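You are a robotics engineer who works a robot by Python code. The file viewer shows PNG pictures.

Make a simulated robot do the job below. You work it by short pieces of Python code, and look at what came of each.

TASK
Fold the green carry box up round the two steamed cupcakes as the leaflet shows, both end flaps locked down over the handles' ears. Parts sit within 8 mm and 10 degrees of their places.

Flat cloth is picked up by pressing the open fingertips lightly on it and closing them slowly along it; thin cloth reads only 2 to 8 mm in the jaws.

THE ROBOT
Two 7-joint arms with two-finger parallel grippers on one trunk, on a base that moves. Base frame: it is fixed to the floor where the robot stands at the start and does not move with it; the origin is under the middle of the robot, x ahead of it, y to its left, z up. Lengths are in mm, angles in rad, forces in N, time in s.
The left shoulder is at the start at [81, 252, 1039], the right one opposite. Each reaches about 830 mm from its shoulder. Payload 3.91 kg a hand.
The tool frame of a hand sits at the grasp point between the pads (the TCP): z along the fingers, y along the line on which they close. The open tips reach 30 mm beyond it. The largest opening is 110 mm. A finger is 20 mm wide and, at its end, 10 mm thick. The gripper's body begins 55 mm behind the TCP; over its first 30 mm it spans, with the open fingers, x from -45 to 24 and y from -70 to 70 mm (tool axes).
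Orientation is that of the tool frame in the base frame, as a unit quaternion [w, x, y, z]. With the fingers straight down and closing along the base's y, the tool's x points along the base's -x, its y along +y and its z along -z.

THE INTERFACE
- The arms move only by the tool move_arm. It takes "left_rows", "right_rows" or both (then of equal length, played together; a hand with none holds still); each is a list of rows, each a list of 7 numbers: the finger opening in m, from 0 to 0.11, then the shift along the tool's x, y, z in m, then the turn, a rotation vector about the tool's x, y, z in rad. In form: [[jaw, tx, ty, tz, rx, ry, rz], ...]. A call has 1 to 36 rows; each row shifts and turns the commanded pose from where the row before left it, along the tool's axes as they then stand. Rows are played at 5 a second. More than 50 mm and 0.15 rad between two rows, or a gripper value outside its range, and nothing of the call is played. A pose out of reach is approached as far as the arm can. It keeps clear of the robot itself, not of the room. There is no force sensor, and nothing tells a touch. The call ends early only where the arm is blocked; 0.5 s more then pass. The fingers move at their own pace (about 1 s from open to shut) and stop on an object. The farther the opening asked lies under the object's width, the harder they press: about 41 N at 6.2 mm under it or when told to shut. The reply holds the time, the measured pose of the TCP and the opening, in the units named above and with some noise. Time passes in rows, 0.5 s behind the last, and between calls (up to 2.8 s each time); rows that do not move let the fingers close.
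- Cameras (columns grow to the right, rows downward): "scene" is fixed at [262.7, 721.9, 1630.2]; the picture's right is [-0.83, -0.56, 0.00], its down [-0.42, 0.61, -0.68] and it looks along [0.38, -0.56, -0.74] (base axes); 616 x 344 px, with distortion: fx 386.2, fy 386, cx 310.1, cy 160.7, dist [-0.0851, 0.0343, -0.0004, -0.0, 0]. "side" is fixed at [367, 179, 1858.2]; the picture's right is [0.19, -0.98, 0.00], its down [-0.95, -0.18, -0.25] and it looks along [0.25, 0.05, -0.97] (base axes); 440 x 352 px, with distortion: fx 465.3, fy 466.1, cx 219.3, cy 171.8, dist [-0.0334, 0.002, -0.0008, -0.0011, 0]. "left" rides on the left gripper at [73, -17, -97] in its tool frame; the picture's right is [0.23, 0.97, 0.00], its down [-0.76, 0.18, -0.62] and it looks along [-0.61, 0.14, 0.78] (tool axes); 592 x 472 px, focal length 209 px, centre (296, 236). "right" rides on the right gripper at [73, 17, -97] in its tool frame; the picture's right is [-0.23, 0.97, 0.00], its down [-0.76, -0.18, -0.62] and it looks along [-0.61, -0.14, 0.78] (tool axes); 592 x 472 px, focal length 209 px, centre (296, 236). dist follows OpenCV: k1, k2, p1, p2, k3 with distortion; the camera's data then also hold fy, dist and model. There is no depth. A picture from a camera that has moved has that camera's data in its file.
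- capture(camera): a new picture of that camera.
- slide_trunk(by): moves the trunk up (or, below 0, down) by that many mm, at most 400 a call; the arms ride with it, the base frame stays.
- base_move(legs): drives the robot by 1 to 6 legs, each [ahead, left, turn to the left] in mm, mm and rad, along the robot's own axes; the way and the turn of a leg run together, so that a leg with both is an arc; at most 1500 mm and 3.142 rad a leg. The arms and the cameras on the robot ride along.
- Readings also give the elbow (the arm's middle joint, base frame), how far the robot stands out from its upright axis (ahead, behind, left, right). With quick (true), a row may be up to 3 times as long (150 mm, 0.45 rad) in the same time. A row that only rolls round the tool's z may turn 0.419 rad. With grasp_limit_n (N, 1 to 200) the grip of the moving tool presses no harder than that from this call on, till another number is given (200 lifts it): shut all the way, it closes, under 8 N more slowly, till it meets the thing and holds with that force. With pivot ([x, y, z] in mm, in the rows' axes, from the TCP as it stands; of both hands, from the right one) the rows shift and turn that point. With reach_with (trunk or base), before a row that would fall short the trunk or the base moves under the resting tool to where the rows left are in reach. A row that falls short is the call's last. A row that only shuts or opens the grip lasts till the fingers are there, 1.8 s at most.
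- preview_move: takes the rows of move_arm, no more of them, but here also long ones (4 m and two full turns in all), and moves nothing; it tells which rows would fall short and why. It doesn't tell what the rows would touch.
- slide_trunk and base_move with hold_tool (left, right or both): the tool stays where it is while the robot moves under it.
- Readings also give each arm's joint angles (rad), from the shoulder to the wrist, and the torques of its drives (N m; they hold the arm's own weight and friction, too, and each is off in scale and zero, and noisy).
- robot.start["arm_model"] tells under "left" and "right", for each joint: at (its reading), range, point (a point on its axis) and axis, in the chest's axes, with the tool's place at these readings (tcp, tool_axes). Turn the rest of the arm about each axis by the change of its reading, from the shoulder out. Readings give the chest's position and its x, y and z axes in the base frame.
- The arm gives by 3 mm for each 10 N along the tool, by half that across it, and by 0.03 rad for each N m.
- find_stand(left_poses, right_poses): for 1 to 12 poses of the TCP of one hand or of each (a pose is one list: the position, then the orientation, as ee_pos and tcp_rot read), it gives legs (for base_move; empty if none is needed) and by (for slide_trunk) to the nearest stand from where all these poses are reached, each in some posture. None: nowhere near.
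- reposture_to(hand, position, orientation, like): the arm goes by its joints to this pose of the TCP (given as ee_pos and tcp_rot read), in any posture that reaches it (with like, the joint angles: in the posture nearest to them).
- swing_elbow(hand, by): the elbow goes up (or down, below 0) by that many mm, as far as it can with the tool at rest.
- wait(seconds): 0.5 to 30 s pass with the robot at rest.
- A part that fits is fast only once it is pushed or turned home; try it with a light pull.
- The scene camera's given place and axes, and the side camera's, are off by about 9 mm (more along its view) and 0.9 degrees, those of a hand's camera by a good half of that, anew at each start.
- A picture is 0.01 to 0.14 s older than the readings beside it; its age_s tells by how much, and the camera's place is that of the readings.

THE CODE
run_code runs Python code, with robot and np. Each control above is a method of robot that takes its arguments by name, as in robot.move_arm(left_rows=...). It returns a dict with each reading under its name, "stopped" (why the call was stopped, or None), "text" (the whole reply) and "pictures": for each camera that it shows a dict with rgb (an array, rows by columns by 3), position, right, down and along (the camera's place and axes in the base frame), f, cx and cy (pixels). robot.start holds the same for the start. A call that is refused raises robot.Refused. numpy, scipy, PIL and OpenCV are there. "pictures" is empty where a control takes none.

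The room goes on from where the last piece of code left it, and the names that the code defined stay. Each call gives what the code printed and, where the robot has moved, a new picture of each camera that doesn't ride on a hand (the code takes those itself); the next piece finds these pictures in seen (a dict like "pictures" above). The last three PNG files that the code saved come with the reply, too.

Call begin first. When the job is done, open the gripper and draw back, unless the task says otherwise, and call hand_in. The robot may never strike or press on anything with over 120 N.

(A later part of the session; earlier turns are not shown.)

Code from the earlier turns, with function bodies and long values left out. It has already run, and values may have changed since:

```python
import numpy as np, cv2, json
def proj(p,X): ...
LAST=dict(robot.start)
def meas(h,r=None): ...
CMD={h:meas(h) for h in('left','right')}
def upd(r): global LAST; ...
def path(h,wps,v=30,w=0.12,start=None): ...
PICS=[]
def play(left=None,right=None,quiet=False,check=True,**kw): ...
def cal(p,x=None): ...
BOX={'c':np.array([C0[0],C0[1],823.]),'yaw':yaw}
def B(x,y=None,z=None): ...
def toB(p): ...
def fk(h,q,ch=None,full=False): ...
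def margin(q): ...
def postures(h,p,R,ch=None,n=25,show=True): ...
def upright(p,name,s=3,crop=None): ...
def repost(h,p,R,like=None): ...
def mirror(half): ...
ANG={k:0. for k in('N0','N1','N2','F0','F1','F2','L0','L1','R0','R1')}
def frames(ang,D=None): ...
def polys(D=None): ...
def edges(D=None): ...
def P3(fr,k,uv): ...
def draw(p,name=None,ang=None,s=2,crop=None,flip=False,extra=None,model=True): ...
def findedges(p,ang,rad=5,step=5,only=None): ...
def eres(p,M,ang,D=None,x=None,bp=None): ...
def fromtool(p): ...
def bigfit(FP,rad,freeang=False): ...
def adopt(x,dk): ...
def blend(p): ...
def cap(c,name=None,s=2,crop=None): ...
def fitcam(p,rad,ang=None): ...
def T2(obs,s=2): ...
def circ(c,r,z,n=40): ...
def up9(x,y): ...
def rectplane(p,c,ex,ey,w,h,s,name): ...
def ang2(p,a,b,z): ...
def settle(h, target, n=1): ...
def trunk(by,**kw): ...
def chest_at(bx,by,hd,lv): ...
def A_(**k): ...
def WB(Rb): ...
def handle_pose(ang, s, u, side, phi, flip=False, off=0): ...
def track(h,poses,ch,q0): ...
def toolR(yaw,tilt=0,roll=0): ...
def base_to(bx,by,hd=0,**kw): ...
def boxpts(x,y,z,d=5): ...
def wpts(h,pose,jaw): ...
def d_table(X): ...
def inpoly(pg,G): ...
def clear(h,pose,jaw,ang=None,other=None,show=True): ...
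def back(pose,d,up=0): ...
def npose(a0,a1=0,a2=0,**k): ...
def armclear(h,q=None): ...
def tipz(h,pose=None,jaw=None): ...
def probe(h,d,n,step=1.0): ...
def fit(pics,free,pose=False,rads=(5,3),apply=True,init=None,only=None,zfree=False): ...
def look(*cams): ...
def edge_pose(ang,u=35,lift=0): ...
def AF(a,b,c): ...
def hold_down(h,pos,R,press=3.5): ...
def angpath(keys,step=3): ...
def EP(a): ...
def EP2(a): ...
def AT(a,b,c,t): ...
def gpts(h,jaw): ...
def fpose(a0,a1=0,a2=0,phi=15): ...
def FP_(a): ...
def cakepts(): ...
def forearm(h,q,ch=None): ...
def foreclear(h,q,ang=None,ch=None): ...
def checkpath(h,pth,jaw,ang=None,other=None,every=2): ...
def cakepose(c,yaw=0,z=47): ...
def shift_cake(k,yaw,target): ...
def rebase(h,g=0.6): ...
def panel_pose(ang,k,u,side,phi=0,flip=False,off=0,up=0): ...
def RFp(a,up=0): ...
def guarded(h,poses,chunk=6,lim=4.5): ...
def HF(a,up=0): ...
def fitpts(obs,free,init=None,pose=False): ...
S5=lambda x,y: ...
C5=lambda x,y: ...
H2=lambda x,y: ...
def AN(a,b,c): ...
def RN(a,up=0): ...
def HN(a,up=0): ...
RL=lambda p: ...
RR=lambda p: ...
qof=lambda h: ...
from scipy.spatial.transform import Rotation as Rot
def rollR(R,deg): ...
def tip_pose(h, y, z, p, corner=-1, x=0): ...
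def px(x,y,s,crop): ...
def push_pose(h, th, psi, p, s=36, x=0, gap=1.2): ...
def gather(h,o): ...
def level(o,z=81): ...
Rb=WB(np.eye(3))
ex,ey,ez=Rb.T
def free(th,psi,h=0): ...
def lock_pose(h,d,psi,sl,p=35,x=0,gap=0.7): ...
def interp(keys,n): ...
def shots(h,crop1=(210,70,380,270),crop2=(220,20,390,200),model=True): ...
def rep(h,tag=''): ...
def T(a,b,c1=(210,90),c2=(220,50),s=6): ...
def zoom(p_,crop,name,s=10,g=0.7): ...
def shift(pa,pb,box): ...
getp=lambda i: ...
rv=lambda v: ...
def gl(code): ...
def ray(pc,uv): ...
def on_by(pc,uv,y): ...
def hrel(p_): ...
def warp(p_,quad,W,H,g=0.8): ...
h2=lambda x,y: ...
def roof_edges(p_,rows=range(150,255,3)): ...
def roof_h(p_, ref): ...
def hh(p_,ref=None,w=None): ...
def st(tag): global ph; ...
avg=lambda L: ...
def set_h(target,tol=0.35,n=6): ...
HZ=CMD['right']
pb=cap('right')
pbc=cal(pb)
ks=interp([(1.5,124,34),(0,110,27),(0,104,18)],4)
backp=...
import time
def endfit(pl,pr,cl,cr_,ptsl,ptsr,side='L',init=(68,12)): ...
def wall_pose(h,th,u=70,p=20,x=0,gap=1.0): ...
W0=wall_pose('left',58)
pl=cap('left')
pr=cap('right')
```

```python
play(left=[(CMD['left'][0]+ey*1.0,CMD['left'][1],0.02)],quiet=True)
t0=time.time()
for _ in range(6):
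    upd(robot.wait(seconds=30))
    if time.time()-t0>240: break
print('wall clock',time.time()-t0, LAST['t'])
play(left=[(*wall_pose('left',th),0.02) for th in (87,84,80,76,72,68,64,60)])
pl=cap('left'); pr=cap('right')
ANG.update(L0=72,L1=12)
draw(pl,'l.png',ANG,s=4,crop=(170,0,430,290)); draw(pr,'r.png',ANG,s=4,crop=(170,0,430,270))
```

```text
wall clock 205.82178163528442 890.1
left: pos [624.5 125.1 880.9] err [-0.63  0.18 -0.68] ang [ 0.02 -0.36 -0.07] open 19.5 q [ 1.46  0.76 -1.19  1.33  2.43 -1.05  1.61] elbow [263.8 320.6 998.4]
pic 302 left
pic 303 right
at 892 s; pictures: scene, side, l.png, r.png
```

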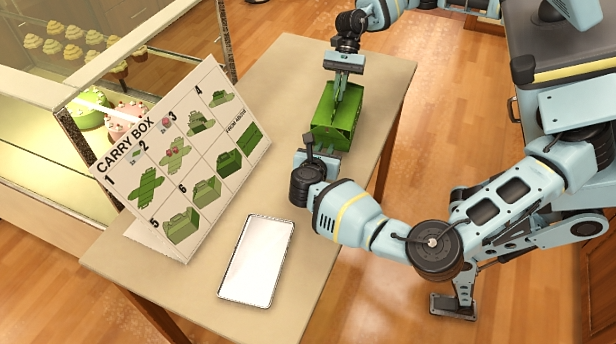

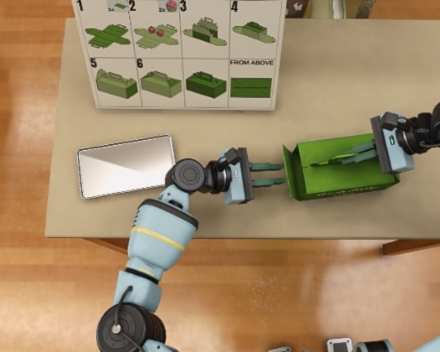

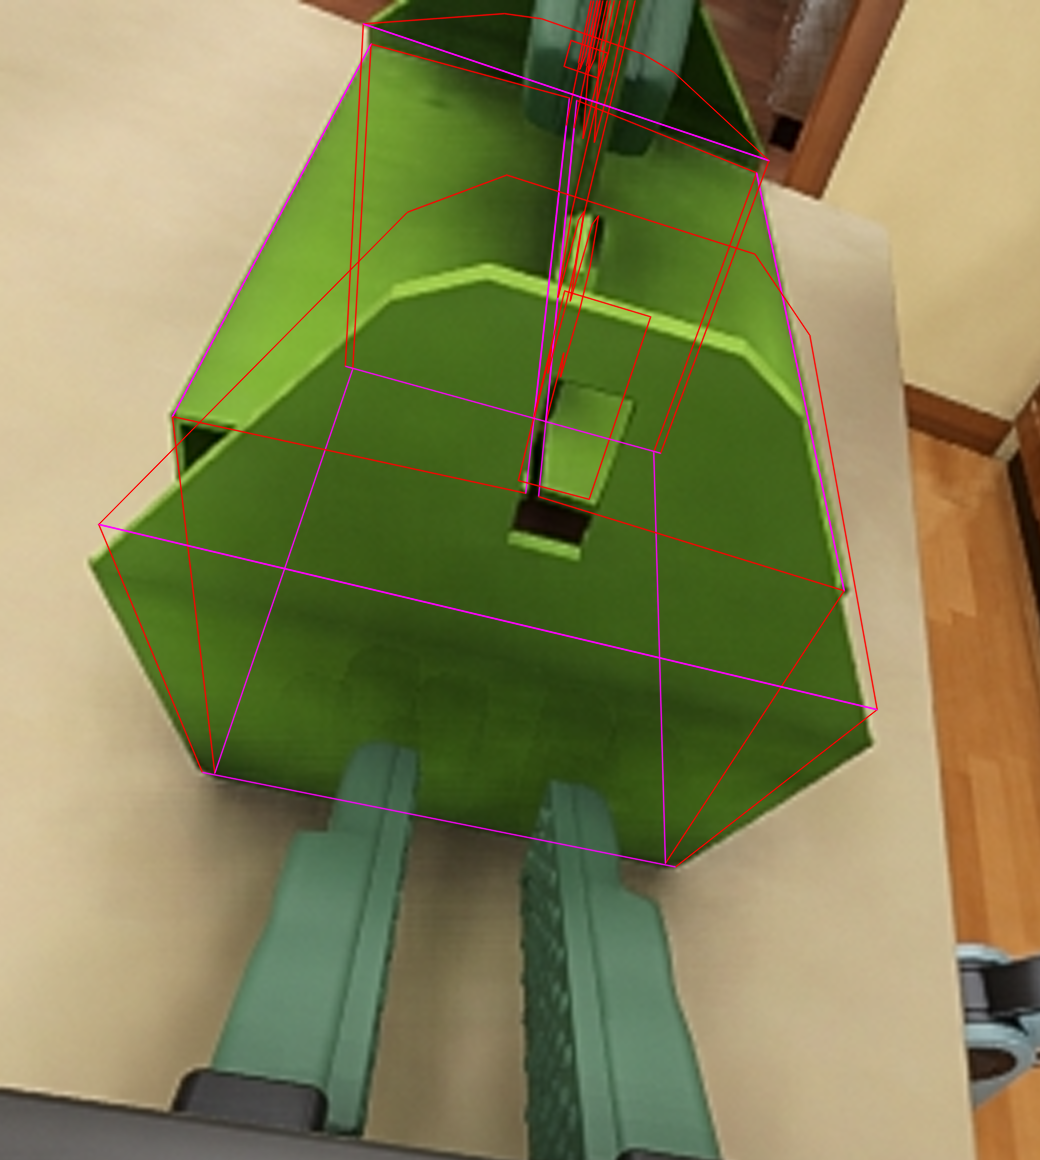

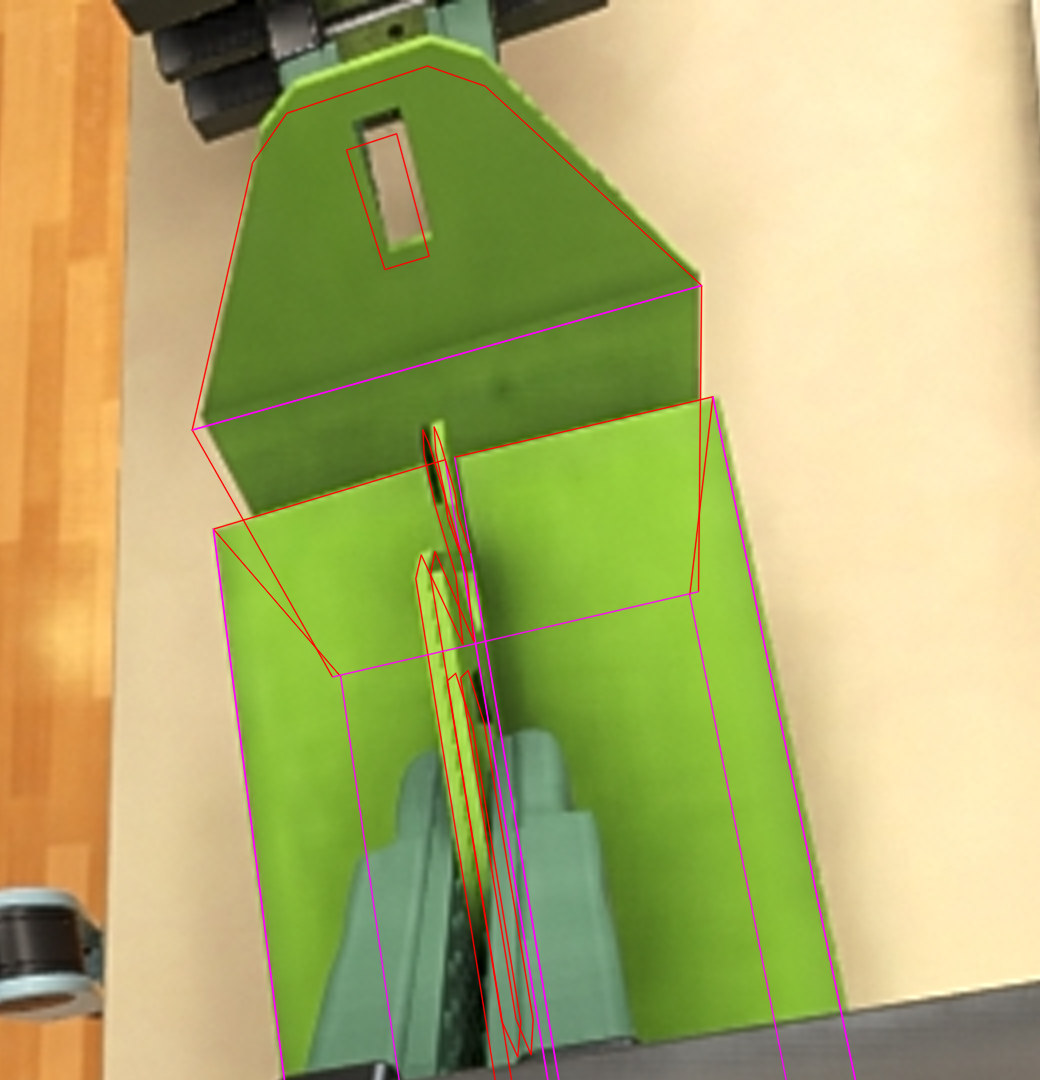

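```python
def roof_edges(p_,rows=range(150,250,3)):
    im=p_['rgb'].astype(float); g=(im[:,:,1]>1.12*im[:,:,0])&(im[:,:,2]<0.55*im[:,:,1])
    out=[[],[]]
    for y in rows:
        m=np.where(g[y,170:420])[0]+170
        for j,x0 in enumerate((m.min(),m.max())):
            sgn=1 if j==0 else -1
            ch=im[y,:,2]; bg=np.mean([ch[x0-sgn*k] for k in (5,6,7)]); fg=np.mean([ch[x0+sgn*k] for k in (4,5,6)])
            fr=sum((ch[x0+sgn*k]-fg)/(bg-fg) for k in range(-4,4))
            out[j].append((x0-sgn*4.5+sgn*fr,y))
    return [np.array(o) for o in out]
m0=roof_h(pb,pbc); w0=abs(m0[0]-m0[1]); print(m0,w0)
print('flat pinch 148',hh(PICS[148]),np.round(toB(PICS[148]['tool'][0]),1),' now',hh(pr),np.round(toB(pr['tool'][0]),1),np.round(toB(pb['tool'][0]),1))
BOX['c']=B(0.8,-0.7,0)
Ppre=push_pose('left',58,66,35,s=34)
play(left=path('left',[(CMD['left'][0]+ey*25,CMD['left'][1],0.016),(Ppre[0]+ey*15,Ppre[1],0.016),(Ppre[0],Ppre[1],0.016)],v=15))
guarded('left',[push_pose('left',th,th+14,35,s=34) for th in np.arange(60,91,5.0)]+[push_pose('left',90,107,35,s=34)],chunk=8)
ks=interp([(0,107,15),(0,111,27),(0.5,118,34),(1.5,124,35),(3,133,34),(4.5,143,33)],3)
play(left=[(*lock_pose('left',*k),0.016) for k in ks])
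rep('left')
pw,ph=shots('left',model=False,crop1=(200,90,390,290),crop2=(190,40,380,210))
print(hh(ph))
```

```text
[np.float64(-56.56198437097097), np.float64(56.193624867270685)] 112.75560923824165
flat pinch 148 (np.float64(-3.12), np.float64(0.07)) [ -1.9 -11.4 127. ]  now (np.float64(0.31), np.float64(-0.04)) [  0.6  -7.7 129.7] [ -0.3  -7.5 128.6]
left: pos [619.1 144.4 931.2] err [ 0.07 -1.04  0.07] ang [ 0.01 -0.28 -0.03] open 15.7 q [ 1.68  0.85 -1.3   1.47  2.22 -1.08  1.9 ] elbow [ 263.7  340.9 1054.6]
left: pos [639.1  81.8 945.5] err [-1.75  0.82 -0.63] ang [-0.08 -0.4  -0.06] open 15.7 q [ 1.72  0.74 -1.32  1.52  2.14 -1.    2.06] elbow [ 296.9  322.8 1057.8]
left: pos [646.5  59.6 947.3] err [-2.08  1.46 -2.65] ang [-0.1  -0.33  0.09] open 15.7 q [ 1.75  0.7  -1.35  1.52  2.13 -0.96  2.1 ] elbow [ 309.4  320.1 1059.9]
 holder [ -0.8  -8.9 129.3] work [ -1.5  94.5 126.7] err [-1.5  2.1 -2.6] [17.6 -0.3  7.3  3.1]
pic 304 left
pic 305 right
(np.float64(0.65), np.float64(-0.86))
at 899 s; pictures: scene, side, w.png, h.png
```

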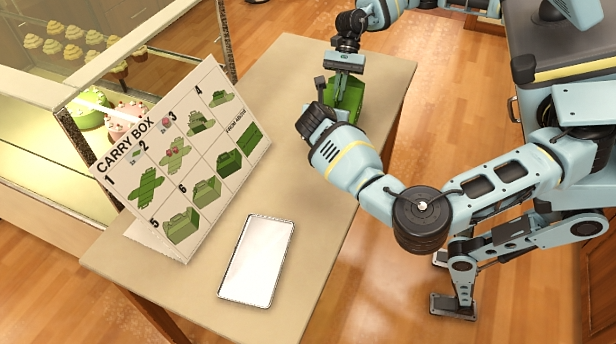

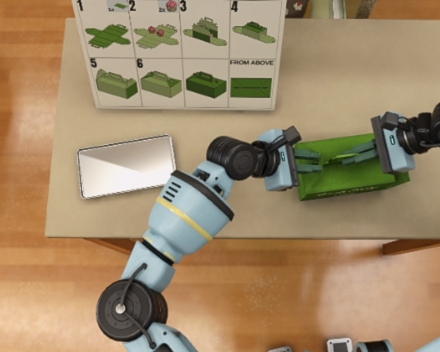

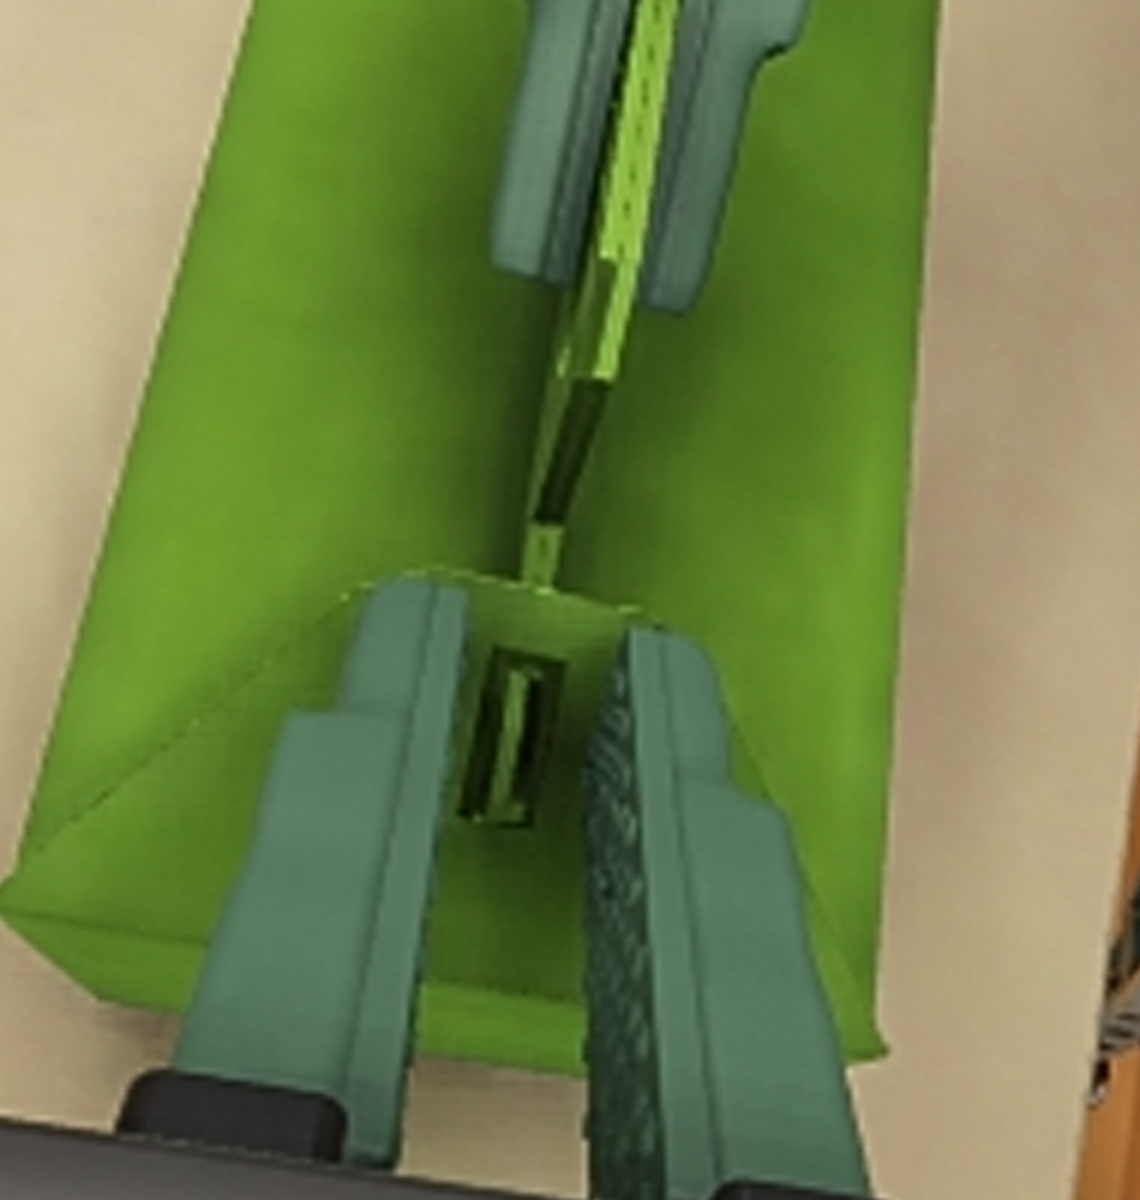

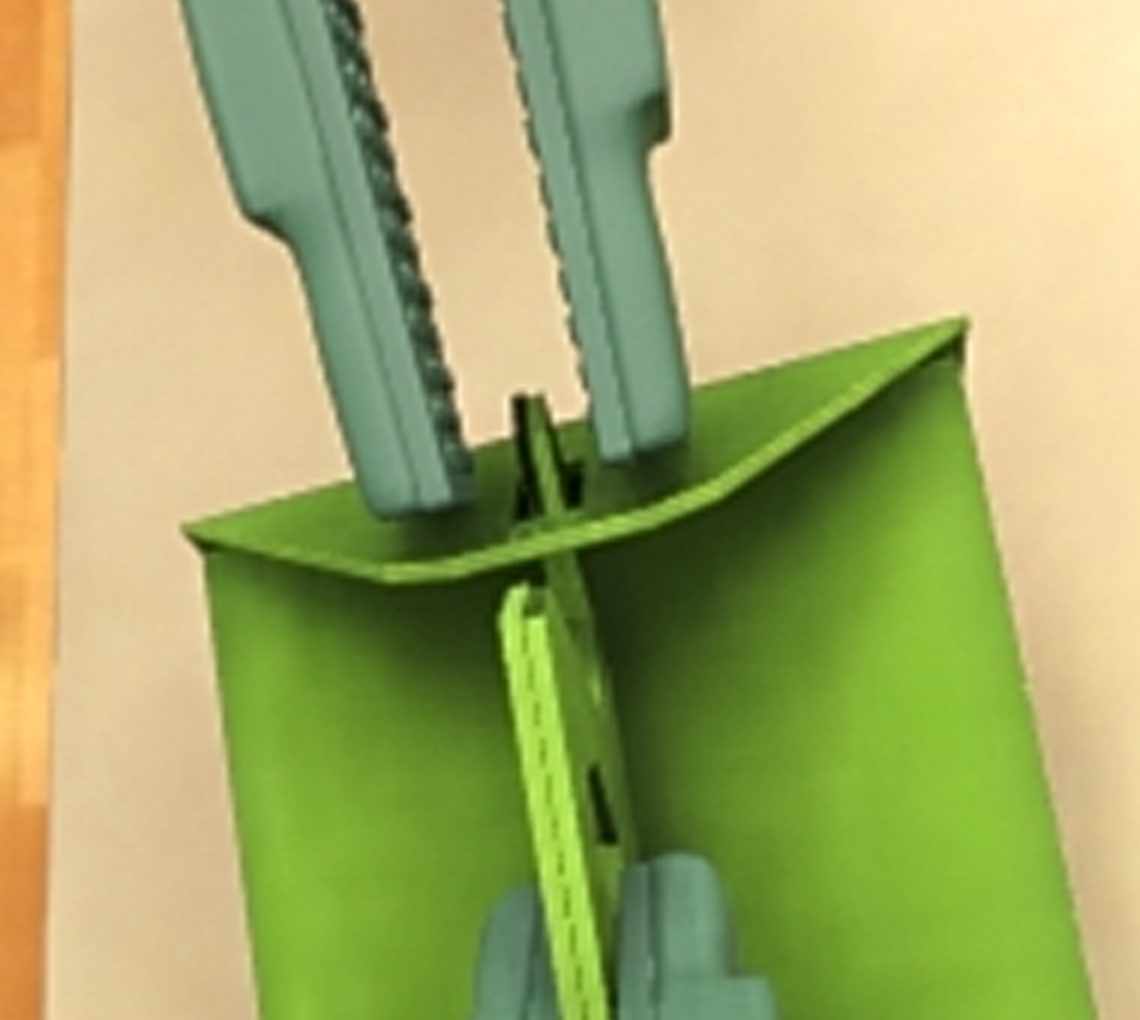

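```python
phL=ph; CB=(215,122,228,133)
def stl(tag):
    global ph
    rep('left',tag); ph=cap('right')
    print('    h',hh(ph)[0],'hinge',shift(phL,ph,CB))
RLk=CMD['left'][1]
def L_(y,z,x=0.8): return (B(x,y,z),RLk,0.016)
print(toB(CMD['left'][0]))
play(left=[L_(91.5,126),L_(90.5,123),L_(90,120.5),L_(89.5,118.5)],quiet=True); stl('down')
for y,z in [(88.5,117),(86.5,117),(84.5,117.3),(82.5,117.8),(80.5,118.3)]:
    play(left=[L_(y,z)],quiet=True); stl((y,z))
pw,ph=shots('left',model=False,crop1=(200,90,390,290),crop2=(190,40,380,210))
```

```text
[ -0.    92.4  129.36]
down holder [ -1.4  -7.2 128.2] work [ -0.   91.4 119.9] err [-0.8  1.9  1.4] [16.3 -0.1  6.6  2.1]
pic 306 right
    h -0.35 hinge (-0.625, -1.875, 0.94)
(88.5, 117) holder [ -1.4  -7.2 128.1] work [ -0.1  91.4 119.5] err [-0.9  2.9  2.5] [14.2 -1.4  6.3  1.9]
pic 307 right
    h -0.46 hinge (-0.75, -2.0, 0.94)
(86.5, 117) holder [ -1.4  -7.6 128. ] work [ -0.   91.  119.4] err [-0.8  4.5  2.4] [15.1 -2.4  5.5  2. ]
pic 308 right
    h -0.47 hinge (-0.75, -2.0, 0.94)
(84.5, 117.3) holder [ -0.4  -9.2 128.3] work [  0.4  88.1 120.4] err [-0.4  3.6  3.1] [15.4 -2.5  5.9  2.3]
pic 309 right
    h -0.67 hinge (-0.625, -1.625, 0.94)
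(82.5, 117.8) holder [ -0.4  -9.3 128.3] work [  1.2  87.1 120.5] err [0.4 4.6 2.7] [15.1 -3.3  5.5  3.4]
pic 310 right
    h -0.69 hinge (-0.75, -1.5, 0.94)
(80.5, 118.3) holder [ -0.4  -9.4 128.3] work [  0.2  84.6 121.5] err [-0.6  4.1  3.2] [15.  -3.2  5.7  2.6]
pic 311 right
    h -0.78 hinge (-0.75, -1.5, 0.94)
pic 312 left
pic 313 right
at 903 s; pictures: scene, side, w.png, h.png
```

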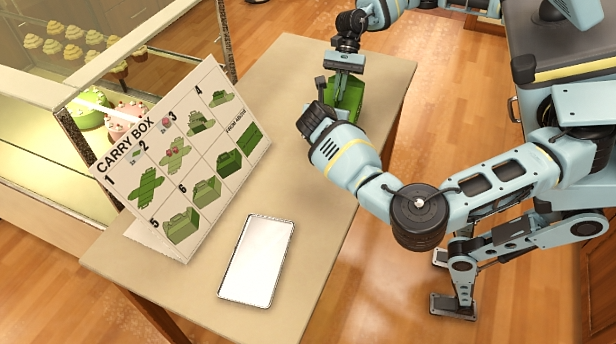

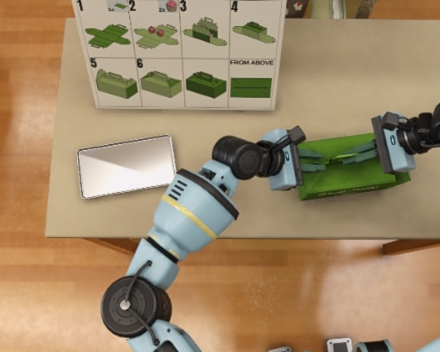

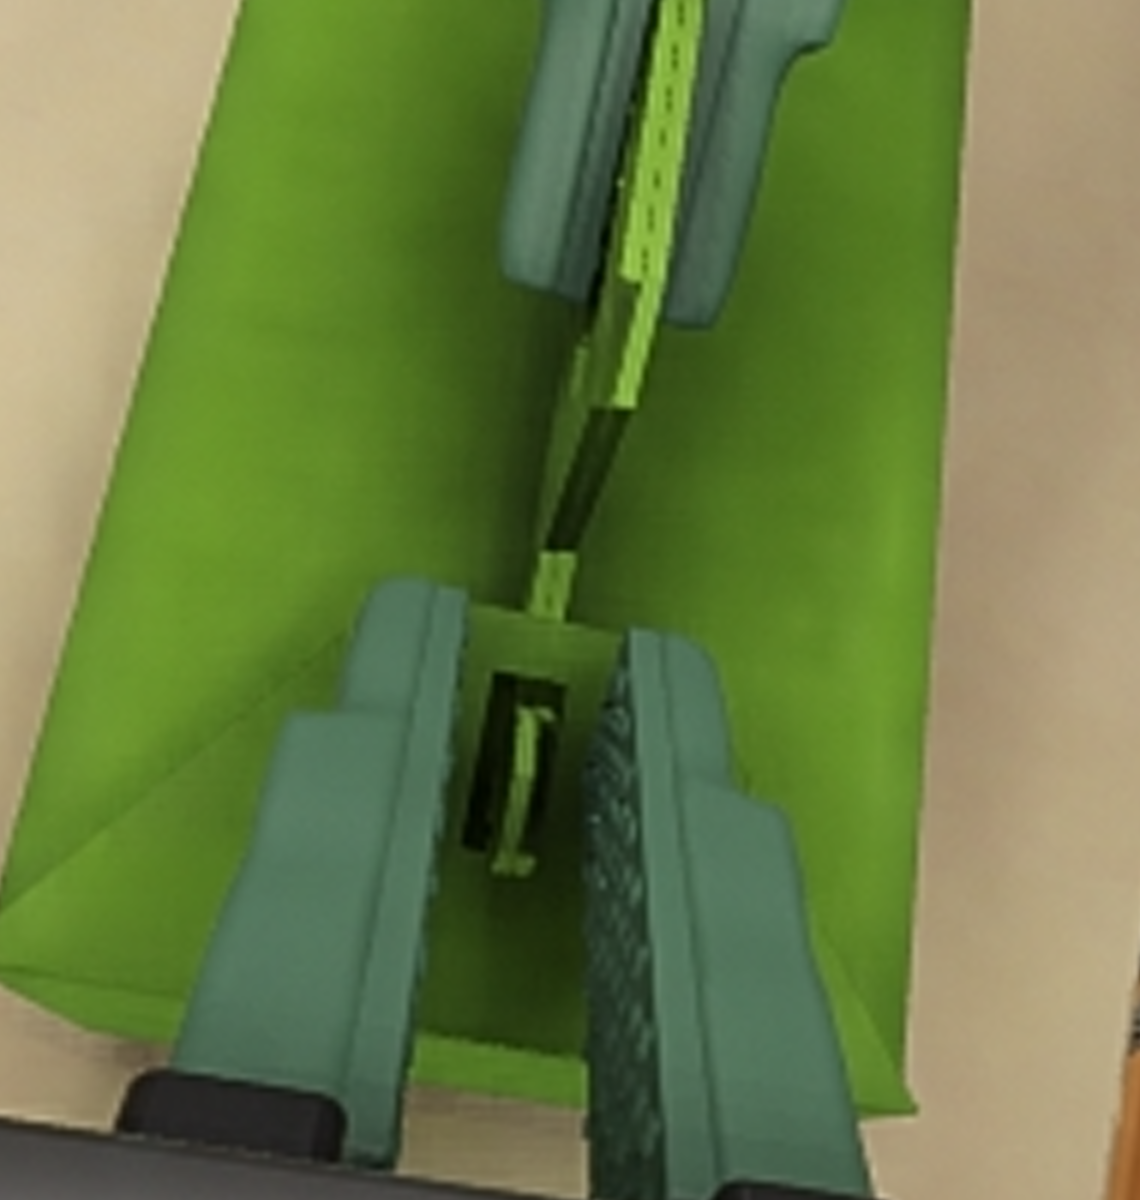

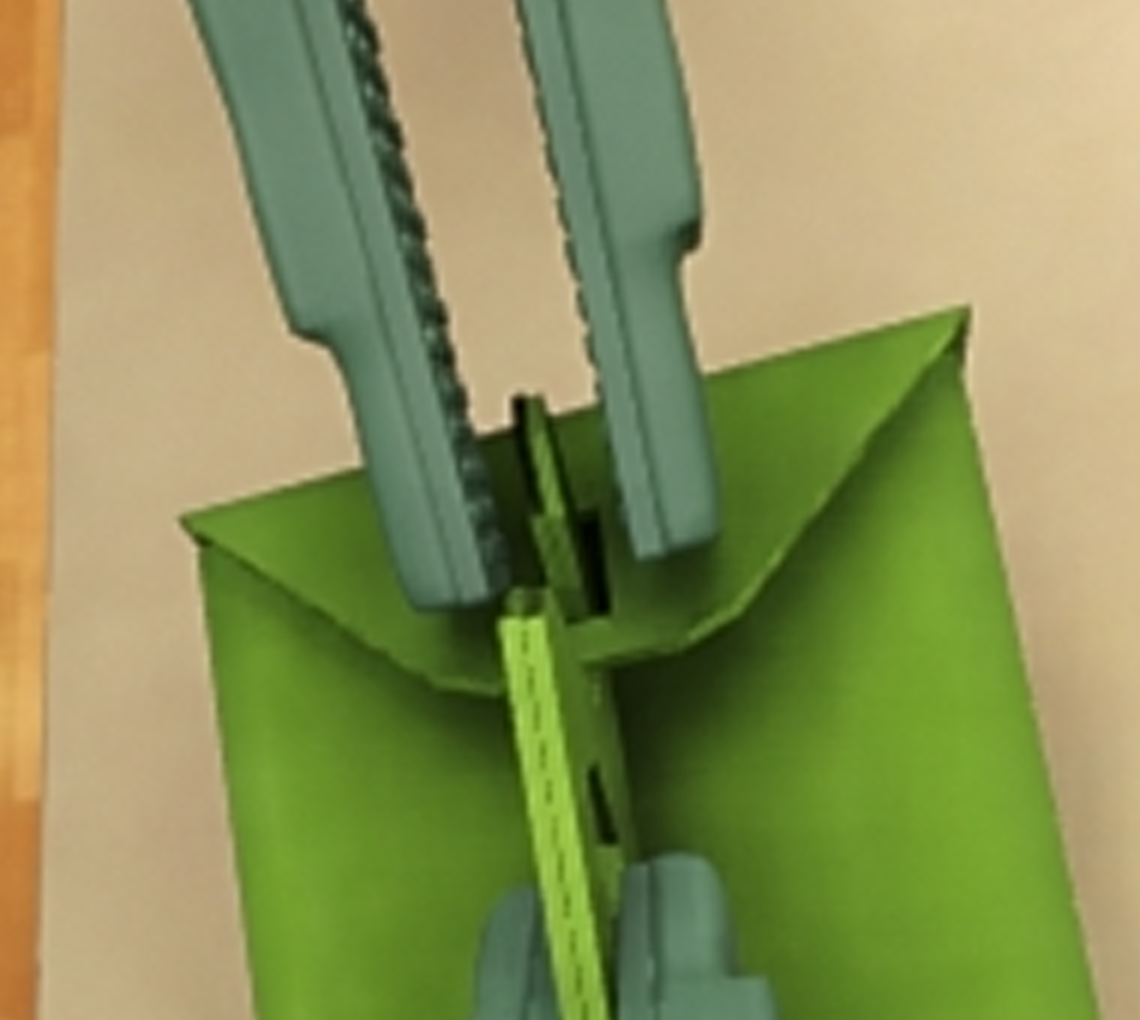

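```python
play(left=[L_(86,120.5),L_(90,123),L_(93,126),L_(94.5,128.5)],right=[(CMD['right'][0]+ez*dz+ex*0.7,HZ[1],0.0) for dz in (0,0.7,1.4,2.0)],quiet=True); stl('up')
def set_hR(target,tol=0.35,n=6):
    for i in range(n):
        ph_=cap('right'); h_=hh(ph_)[0]; print('   h',h_,np.round(toB(meas('right')[0]),1))
        if abs(h_-target)<tol: break
        play(right=[(CMD['right'][0]+ez*np.clip((target-h_)*0.8,-1.5,1.5),HZ[1],0.0)],quiet=True)
set_hR(1.9)
pw,ph=shots('left',model=False,crop1=(200,90,390,290),crop2=(190,40,380,210))
```

```text
up holder [  1.1  -8.5 132.1] work [ -0.5  95.4 126.9] err [-1.3  0.9 -1.6] [18.4  1.3  8.6  1.9]
pic 314 right
    h 2.28 hinge (1.625, -2.25, 0.97)
pic 315 right
   h 2.31 [  1.1  -8.5 132.1]
pic 316 right
   h 2.29 [  1.   -8.6 131.9]
pic 317 right
   h 2.36 [  1.1  -8.7 131.7]
pic 318 right
   h 2.36 [  1.2  -8.8 131.6]
pic 319 right
   h 2.08 [  0.   -6.8 131.2]
pic 320 left
pic 321 right
at 906 s; pictures: scene, side, w.png, h.png
```

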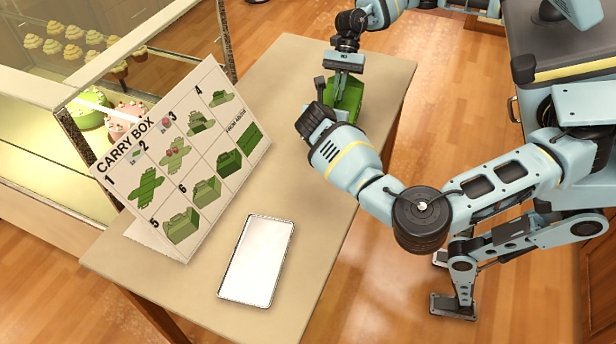

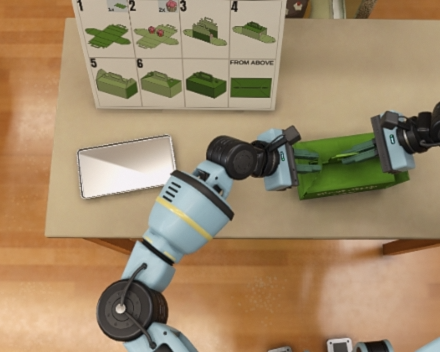

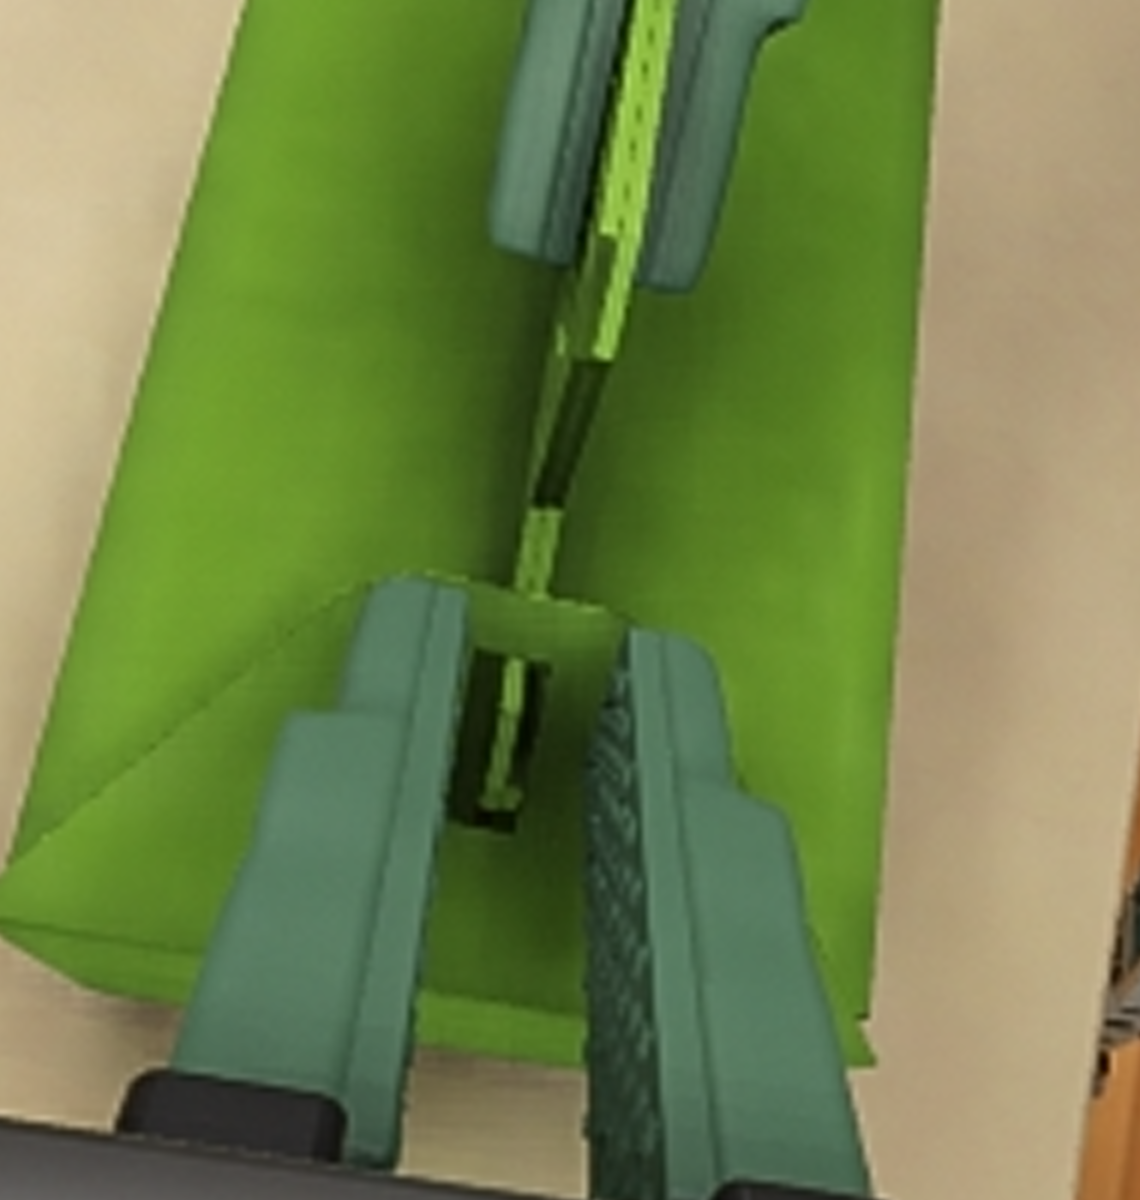

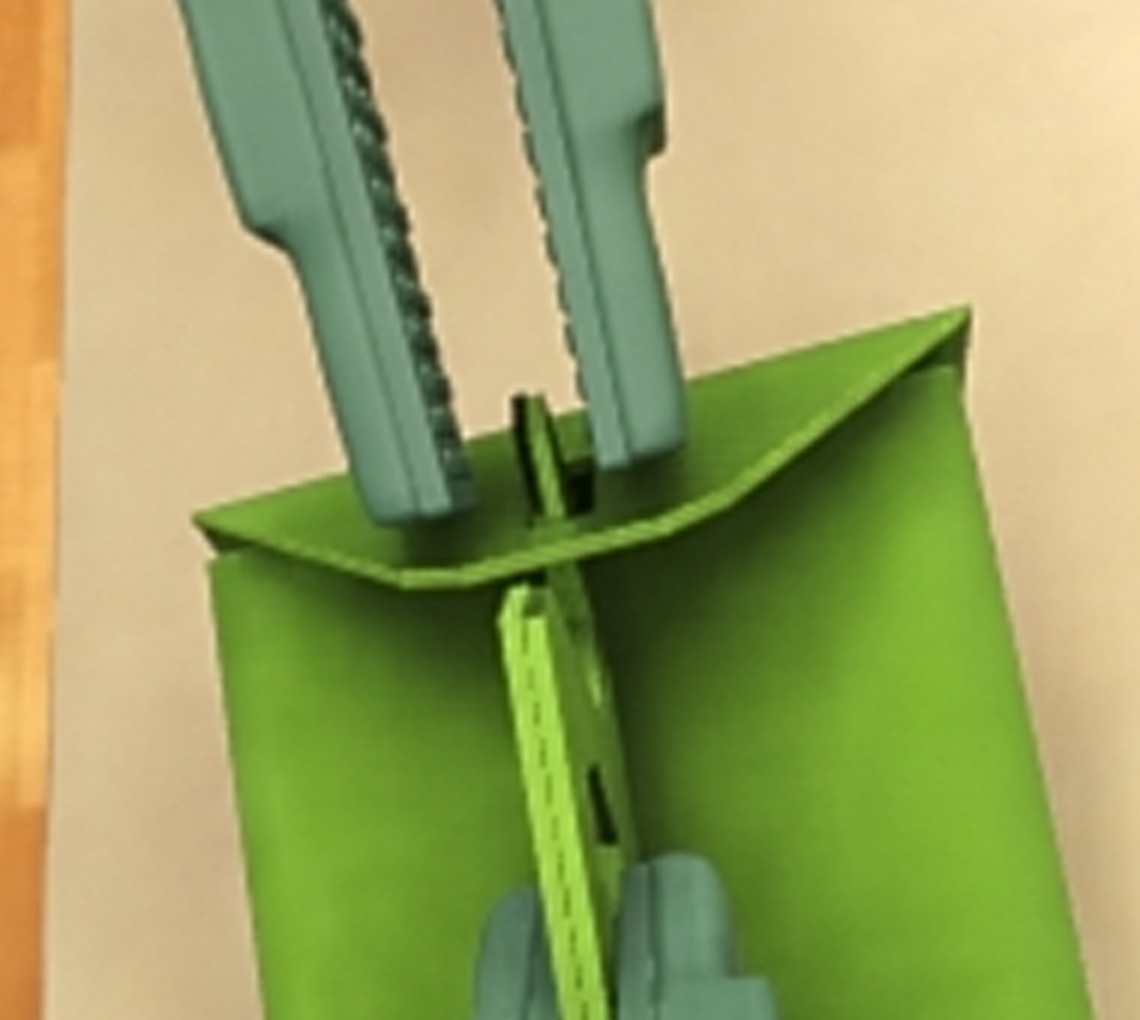

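```python
pH=CMD['right'][0]
play(left=[L_(93.5,126),L_(92.5,123.5),L_(91.5,121.5),L_(91,120)],right=[(pH+ez*dz,HZ[1],0.0) for dz in (0,0.3,0.7,1.0)],quiet=True); stl('down')
for y,z in [(89.5,118.8),(87.5,118.8),(85.5,119.1),(83.5,119.6),(81.5,120.1)]:
    play(left=[L_(y,z)],quiet=True); stl((y,z))
pw,ph=shots('left',model=False,crop1=(200,90,390,290),crop2=(190,40,380,210))
```

```text
down holder [  0.5  -6.8 129.6] work [  0.3  90.9 120.6] err [-0.5 -0.1  0.6] [15.5  0.4  6.6  0.9]
pic 322 right
    h 0.54 hinge (0.75, -3.25, 0.95)
(89.5, 118.8) holder [  0.6  -7.2 129.8] work [ -0.8  90.4 118.6] err [-1.6  0.9 -0.2] [16.2 -0.9  6.2  2.1]
pic 323 right
    h 0.25 hinge (0.5, -3.625, 0.95)
(87.5, 118.8) holder [  1.   -7.9 129.9] work [ -0.8  90.3 119.3] err [-1.6  2.8  0.5] [16.4 -2.1  6.3  1.8]
pic 324 right
    h 0.19 hinge (0.5, -3.625, 0.95)
(85.5, 119.1) holder [  1.2  -8.4 130. ] work [  0.6  88.7 120.3] err [-0.2  3.2  1.2] [15.3 -2.4  6.3  2.8]
pic 325 right
    h 0.23 hinge (0.5, -3.625, 0.94)
(83.5, 119.6) holder [  2.  -10.1 131.2] work [ -0.   87.9 120.9] err [-0.8  4.4  1.3] [15.7 -2.3  6.7  2.4]
pic 326 right
    h 0.19 hinge (0.5, -3.5, 0.93)
(81.5, 120.1) holder [  1.9 -10.3 131.1] work [  0.3  86.1 120.8] err [-0.5  4.6  0.7] [15.5 -2.8  6.2  3.1]
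pic 327 right
    h 0.2 hinge (0.5, -3.5, 0.93)
pic 328 left
pic 329 right
at 910 s; pictures: scene, side, w.png, h.png
```

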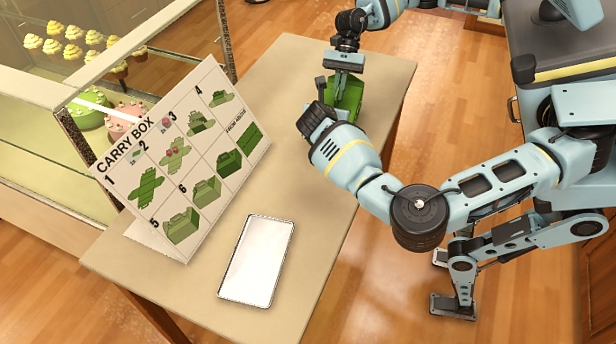

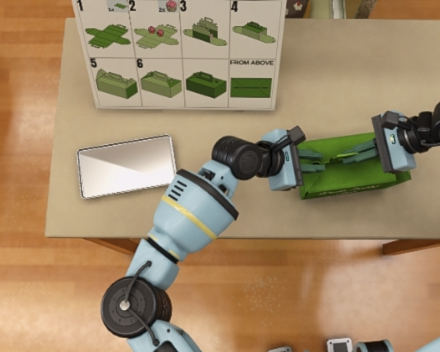

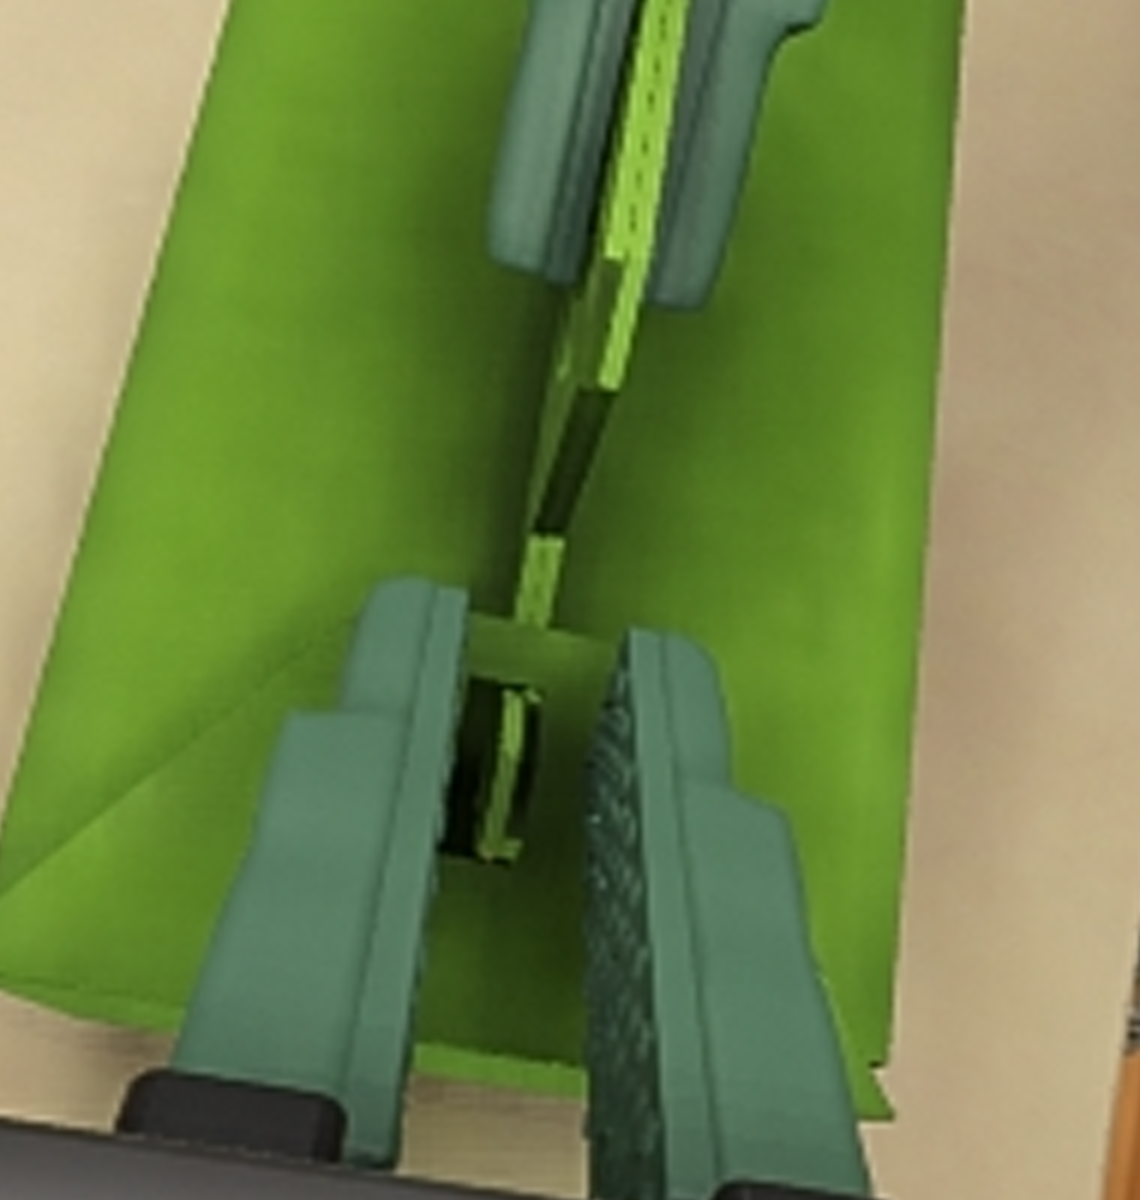

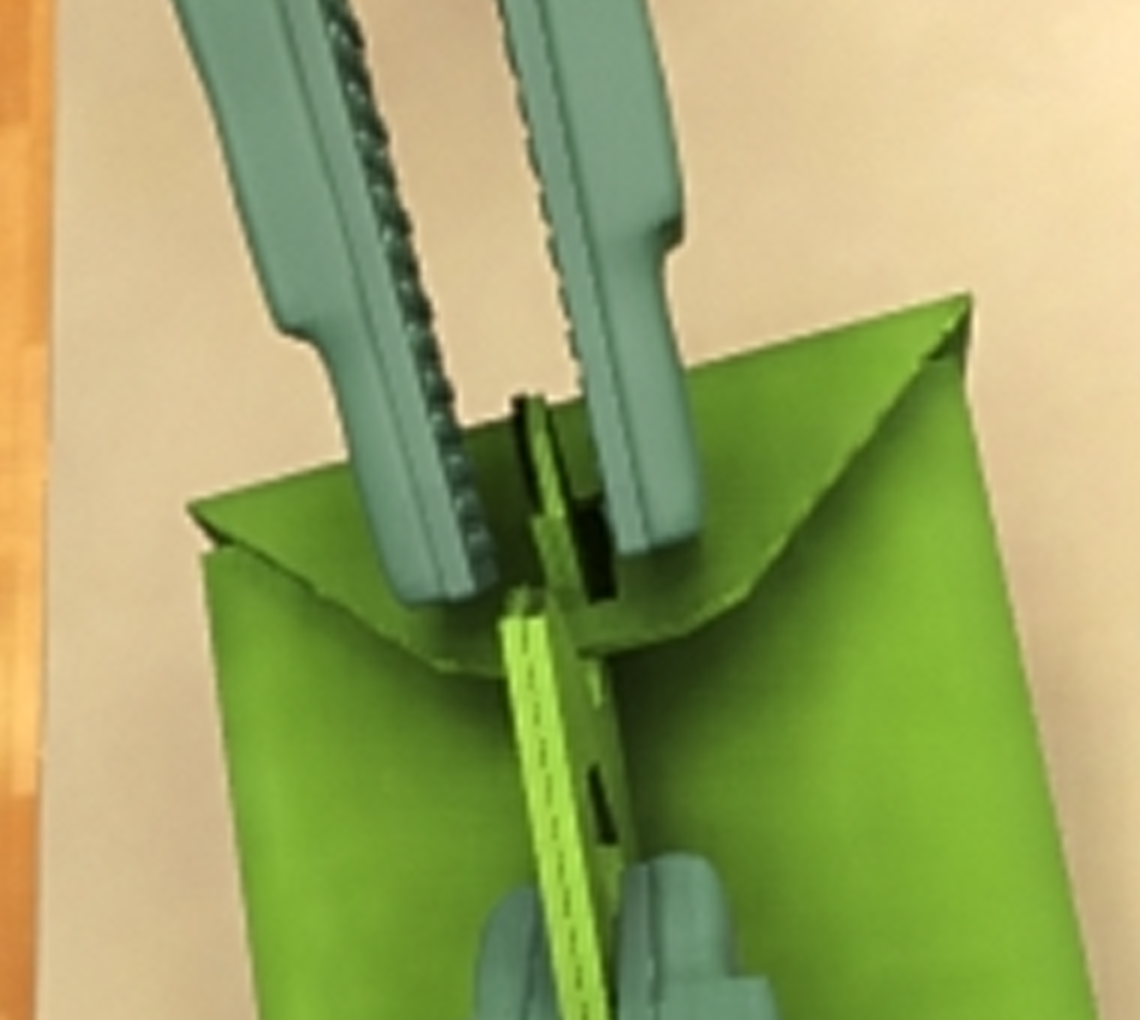

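```python
print(toB(CMD['right'][0]))
pH=CMD['right'][0]; tgt=B(0.6,-7.8,127.4)
play(left=[L_(85,119.5),L_(88,118.8),L_(90,118),L_(91,117.3)],right=[(pH+(tgt-pH)*f_,HZ[1],0.0) for f_ in (0.25,0.5,0.75,1)],quiet=True); stl('low')
for y,z in [(89,116.8),(87,116.8),(85,117.1),(83,117.6),(81,118.1),(79,118.6)]:
    play(left=[L_(y,z)],quiet=True); stl((y,z))
pw,ph=shots('left',model=False,crop1=(200,90,390,290),crop2=(190,40,380,210))
```

```text
[  0.07  -6.62 131.35]
low holder [  0.3  -8.9 129.2] work [ -0.9  91.1 117.9] err [-1.7  0.1  0.6] [14.6  2.3  5.6  0.6]
pic 330 right
    h 0.1 hinge (0.25, -4.875, 0.93)
(89, 116.8) holder [  0.3  -8.9 129.2] work [ -0.9  91.  117.6] err [-1.7  2.   0.8] [14.5  0.1  4.8  1.1]
pic 331 right
    h 0.06 hinge (0.375, -4.75, 0.94)
(87, 116.8) holder [  0.1  -9.3 128.1] work [  0.   90.2 119.6] err [-0.8  3.2  2.8] [14.8 -1.3  4.8  1.3]
pic 332 right
    h 0.11 hinge (0.375, -4.75, 0.94)
(85, 117.1) holder [ -0.1  -9.8 127.7] work [  0.6  87.4 119.7] err [-0.2  2.4  2.6] [14.4 -1.2  5.1  1.4]
pic 333 right
    h -0.23 hinge (0.5, -3.0, 0.94)
(83, 117.6) holder [ -1.4 -10.9 127.1] work [ -0.2  85.  119.4] err [-1.   2.   1.8] [15.1 -0.7  5.3  2. ]
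pic 334 right
    h -1.14 hinge (0.5, -1.5, 0.93)
(81, 118.1) holder [ -1.3 -11.2 126.9] work [  0.7  83.3 119.1] err [-0.1  2.3  1. ] [15.9 -2.3  6.2  2.5]
pic 335 right
    h -1.36 hinge (0.5, -0.875, 0.93)
(79, 118.6) holder [ -1.1 -11.4 126.6] work [ -0.8  82.2 119.8] err [-1.6  3.2  1.2] [16.1 -2.6  6.4  2.6]
pic 336 right
    h -1.74 hinge (0.375, 0.0, 0.91)
pic 337 left
pic 338 right
at 914 s; pictures: scene, side, w.png, h.png
```

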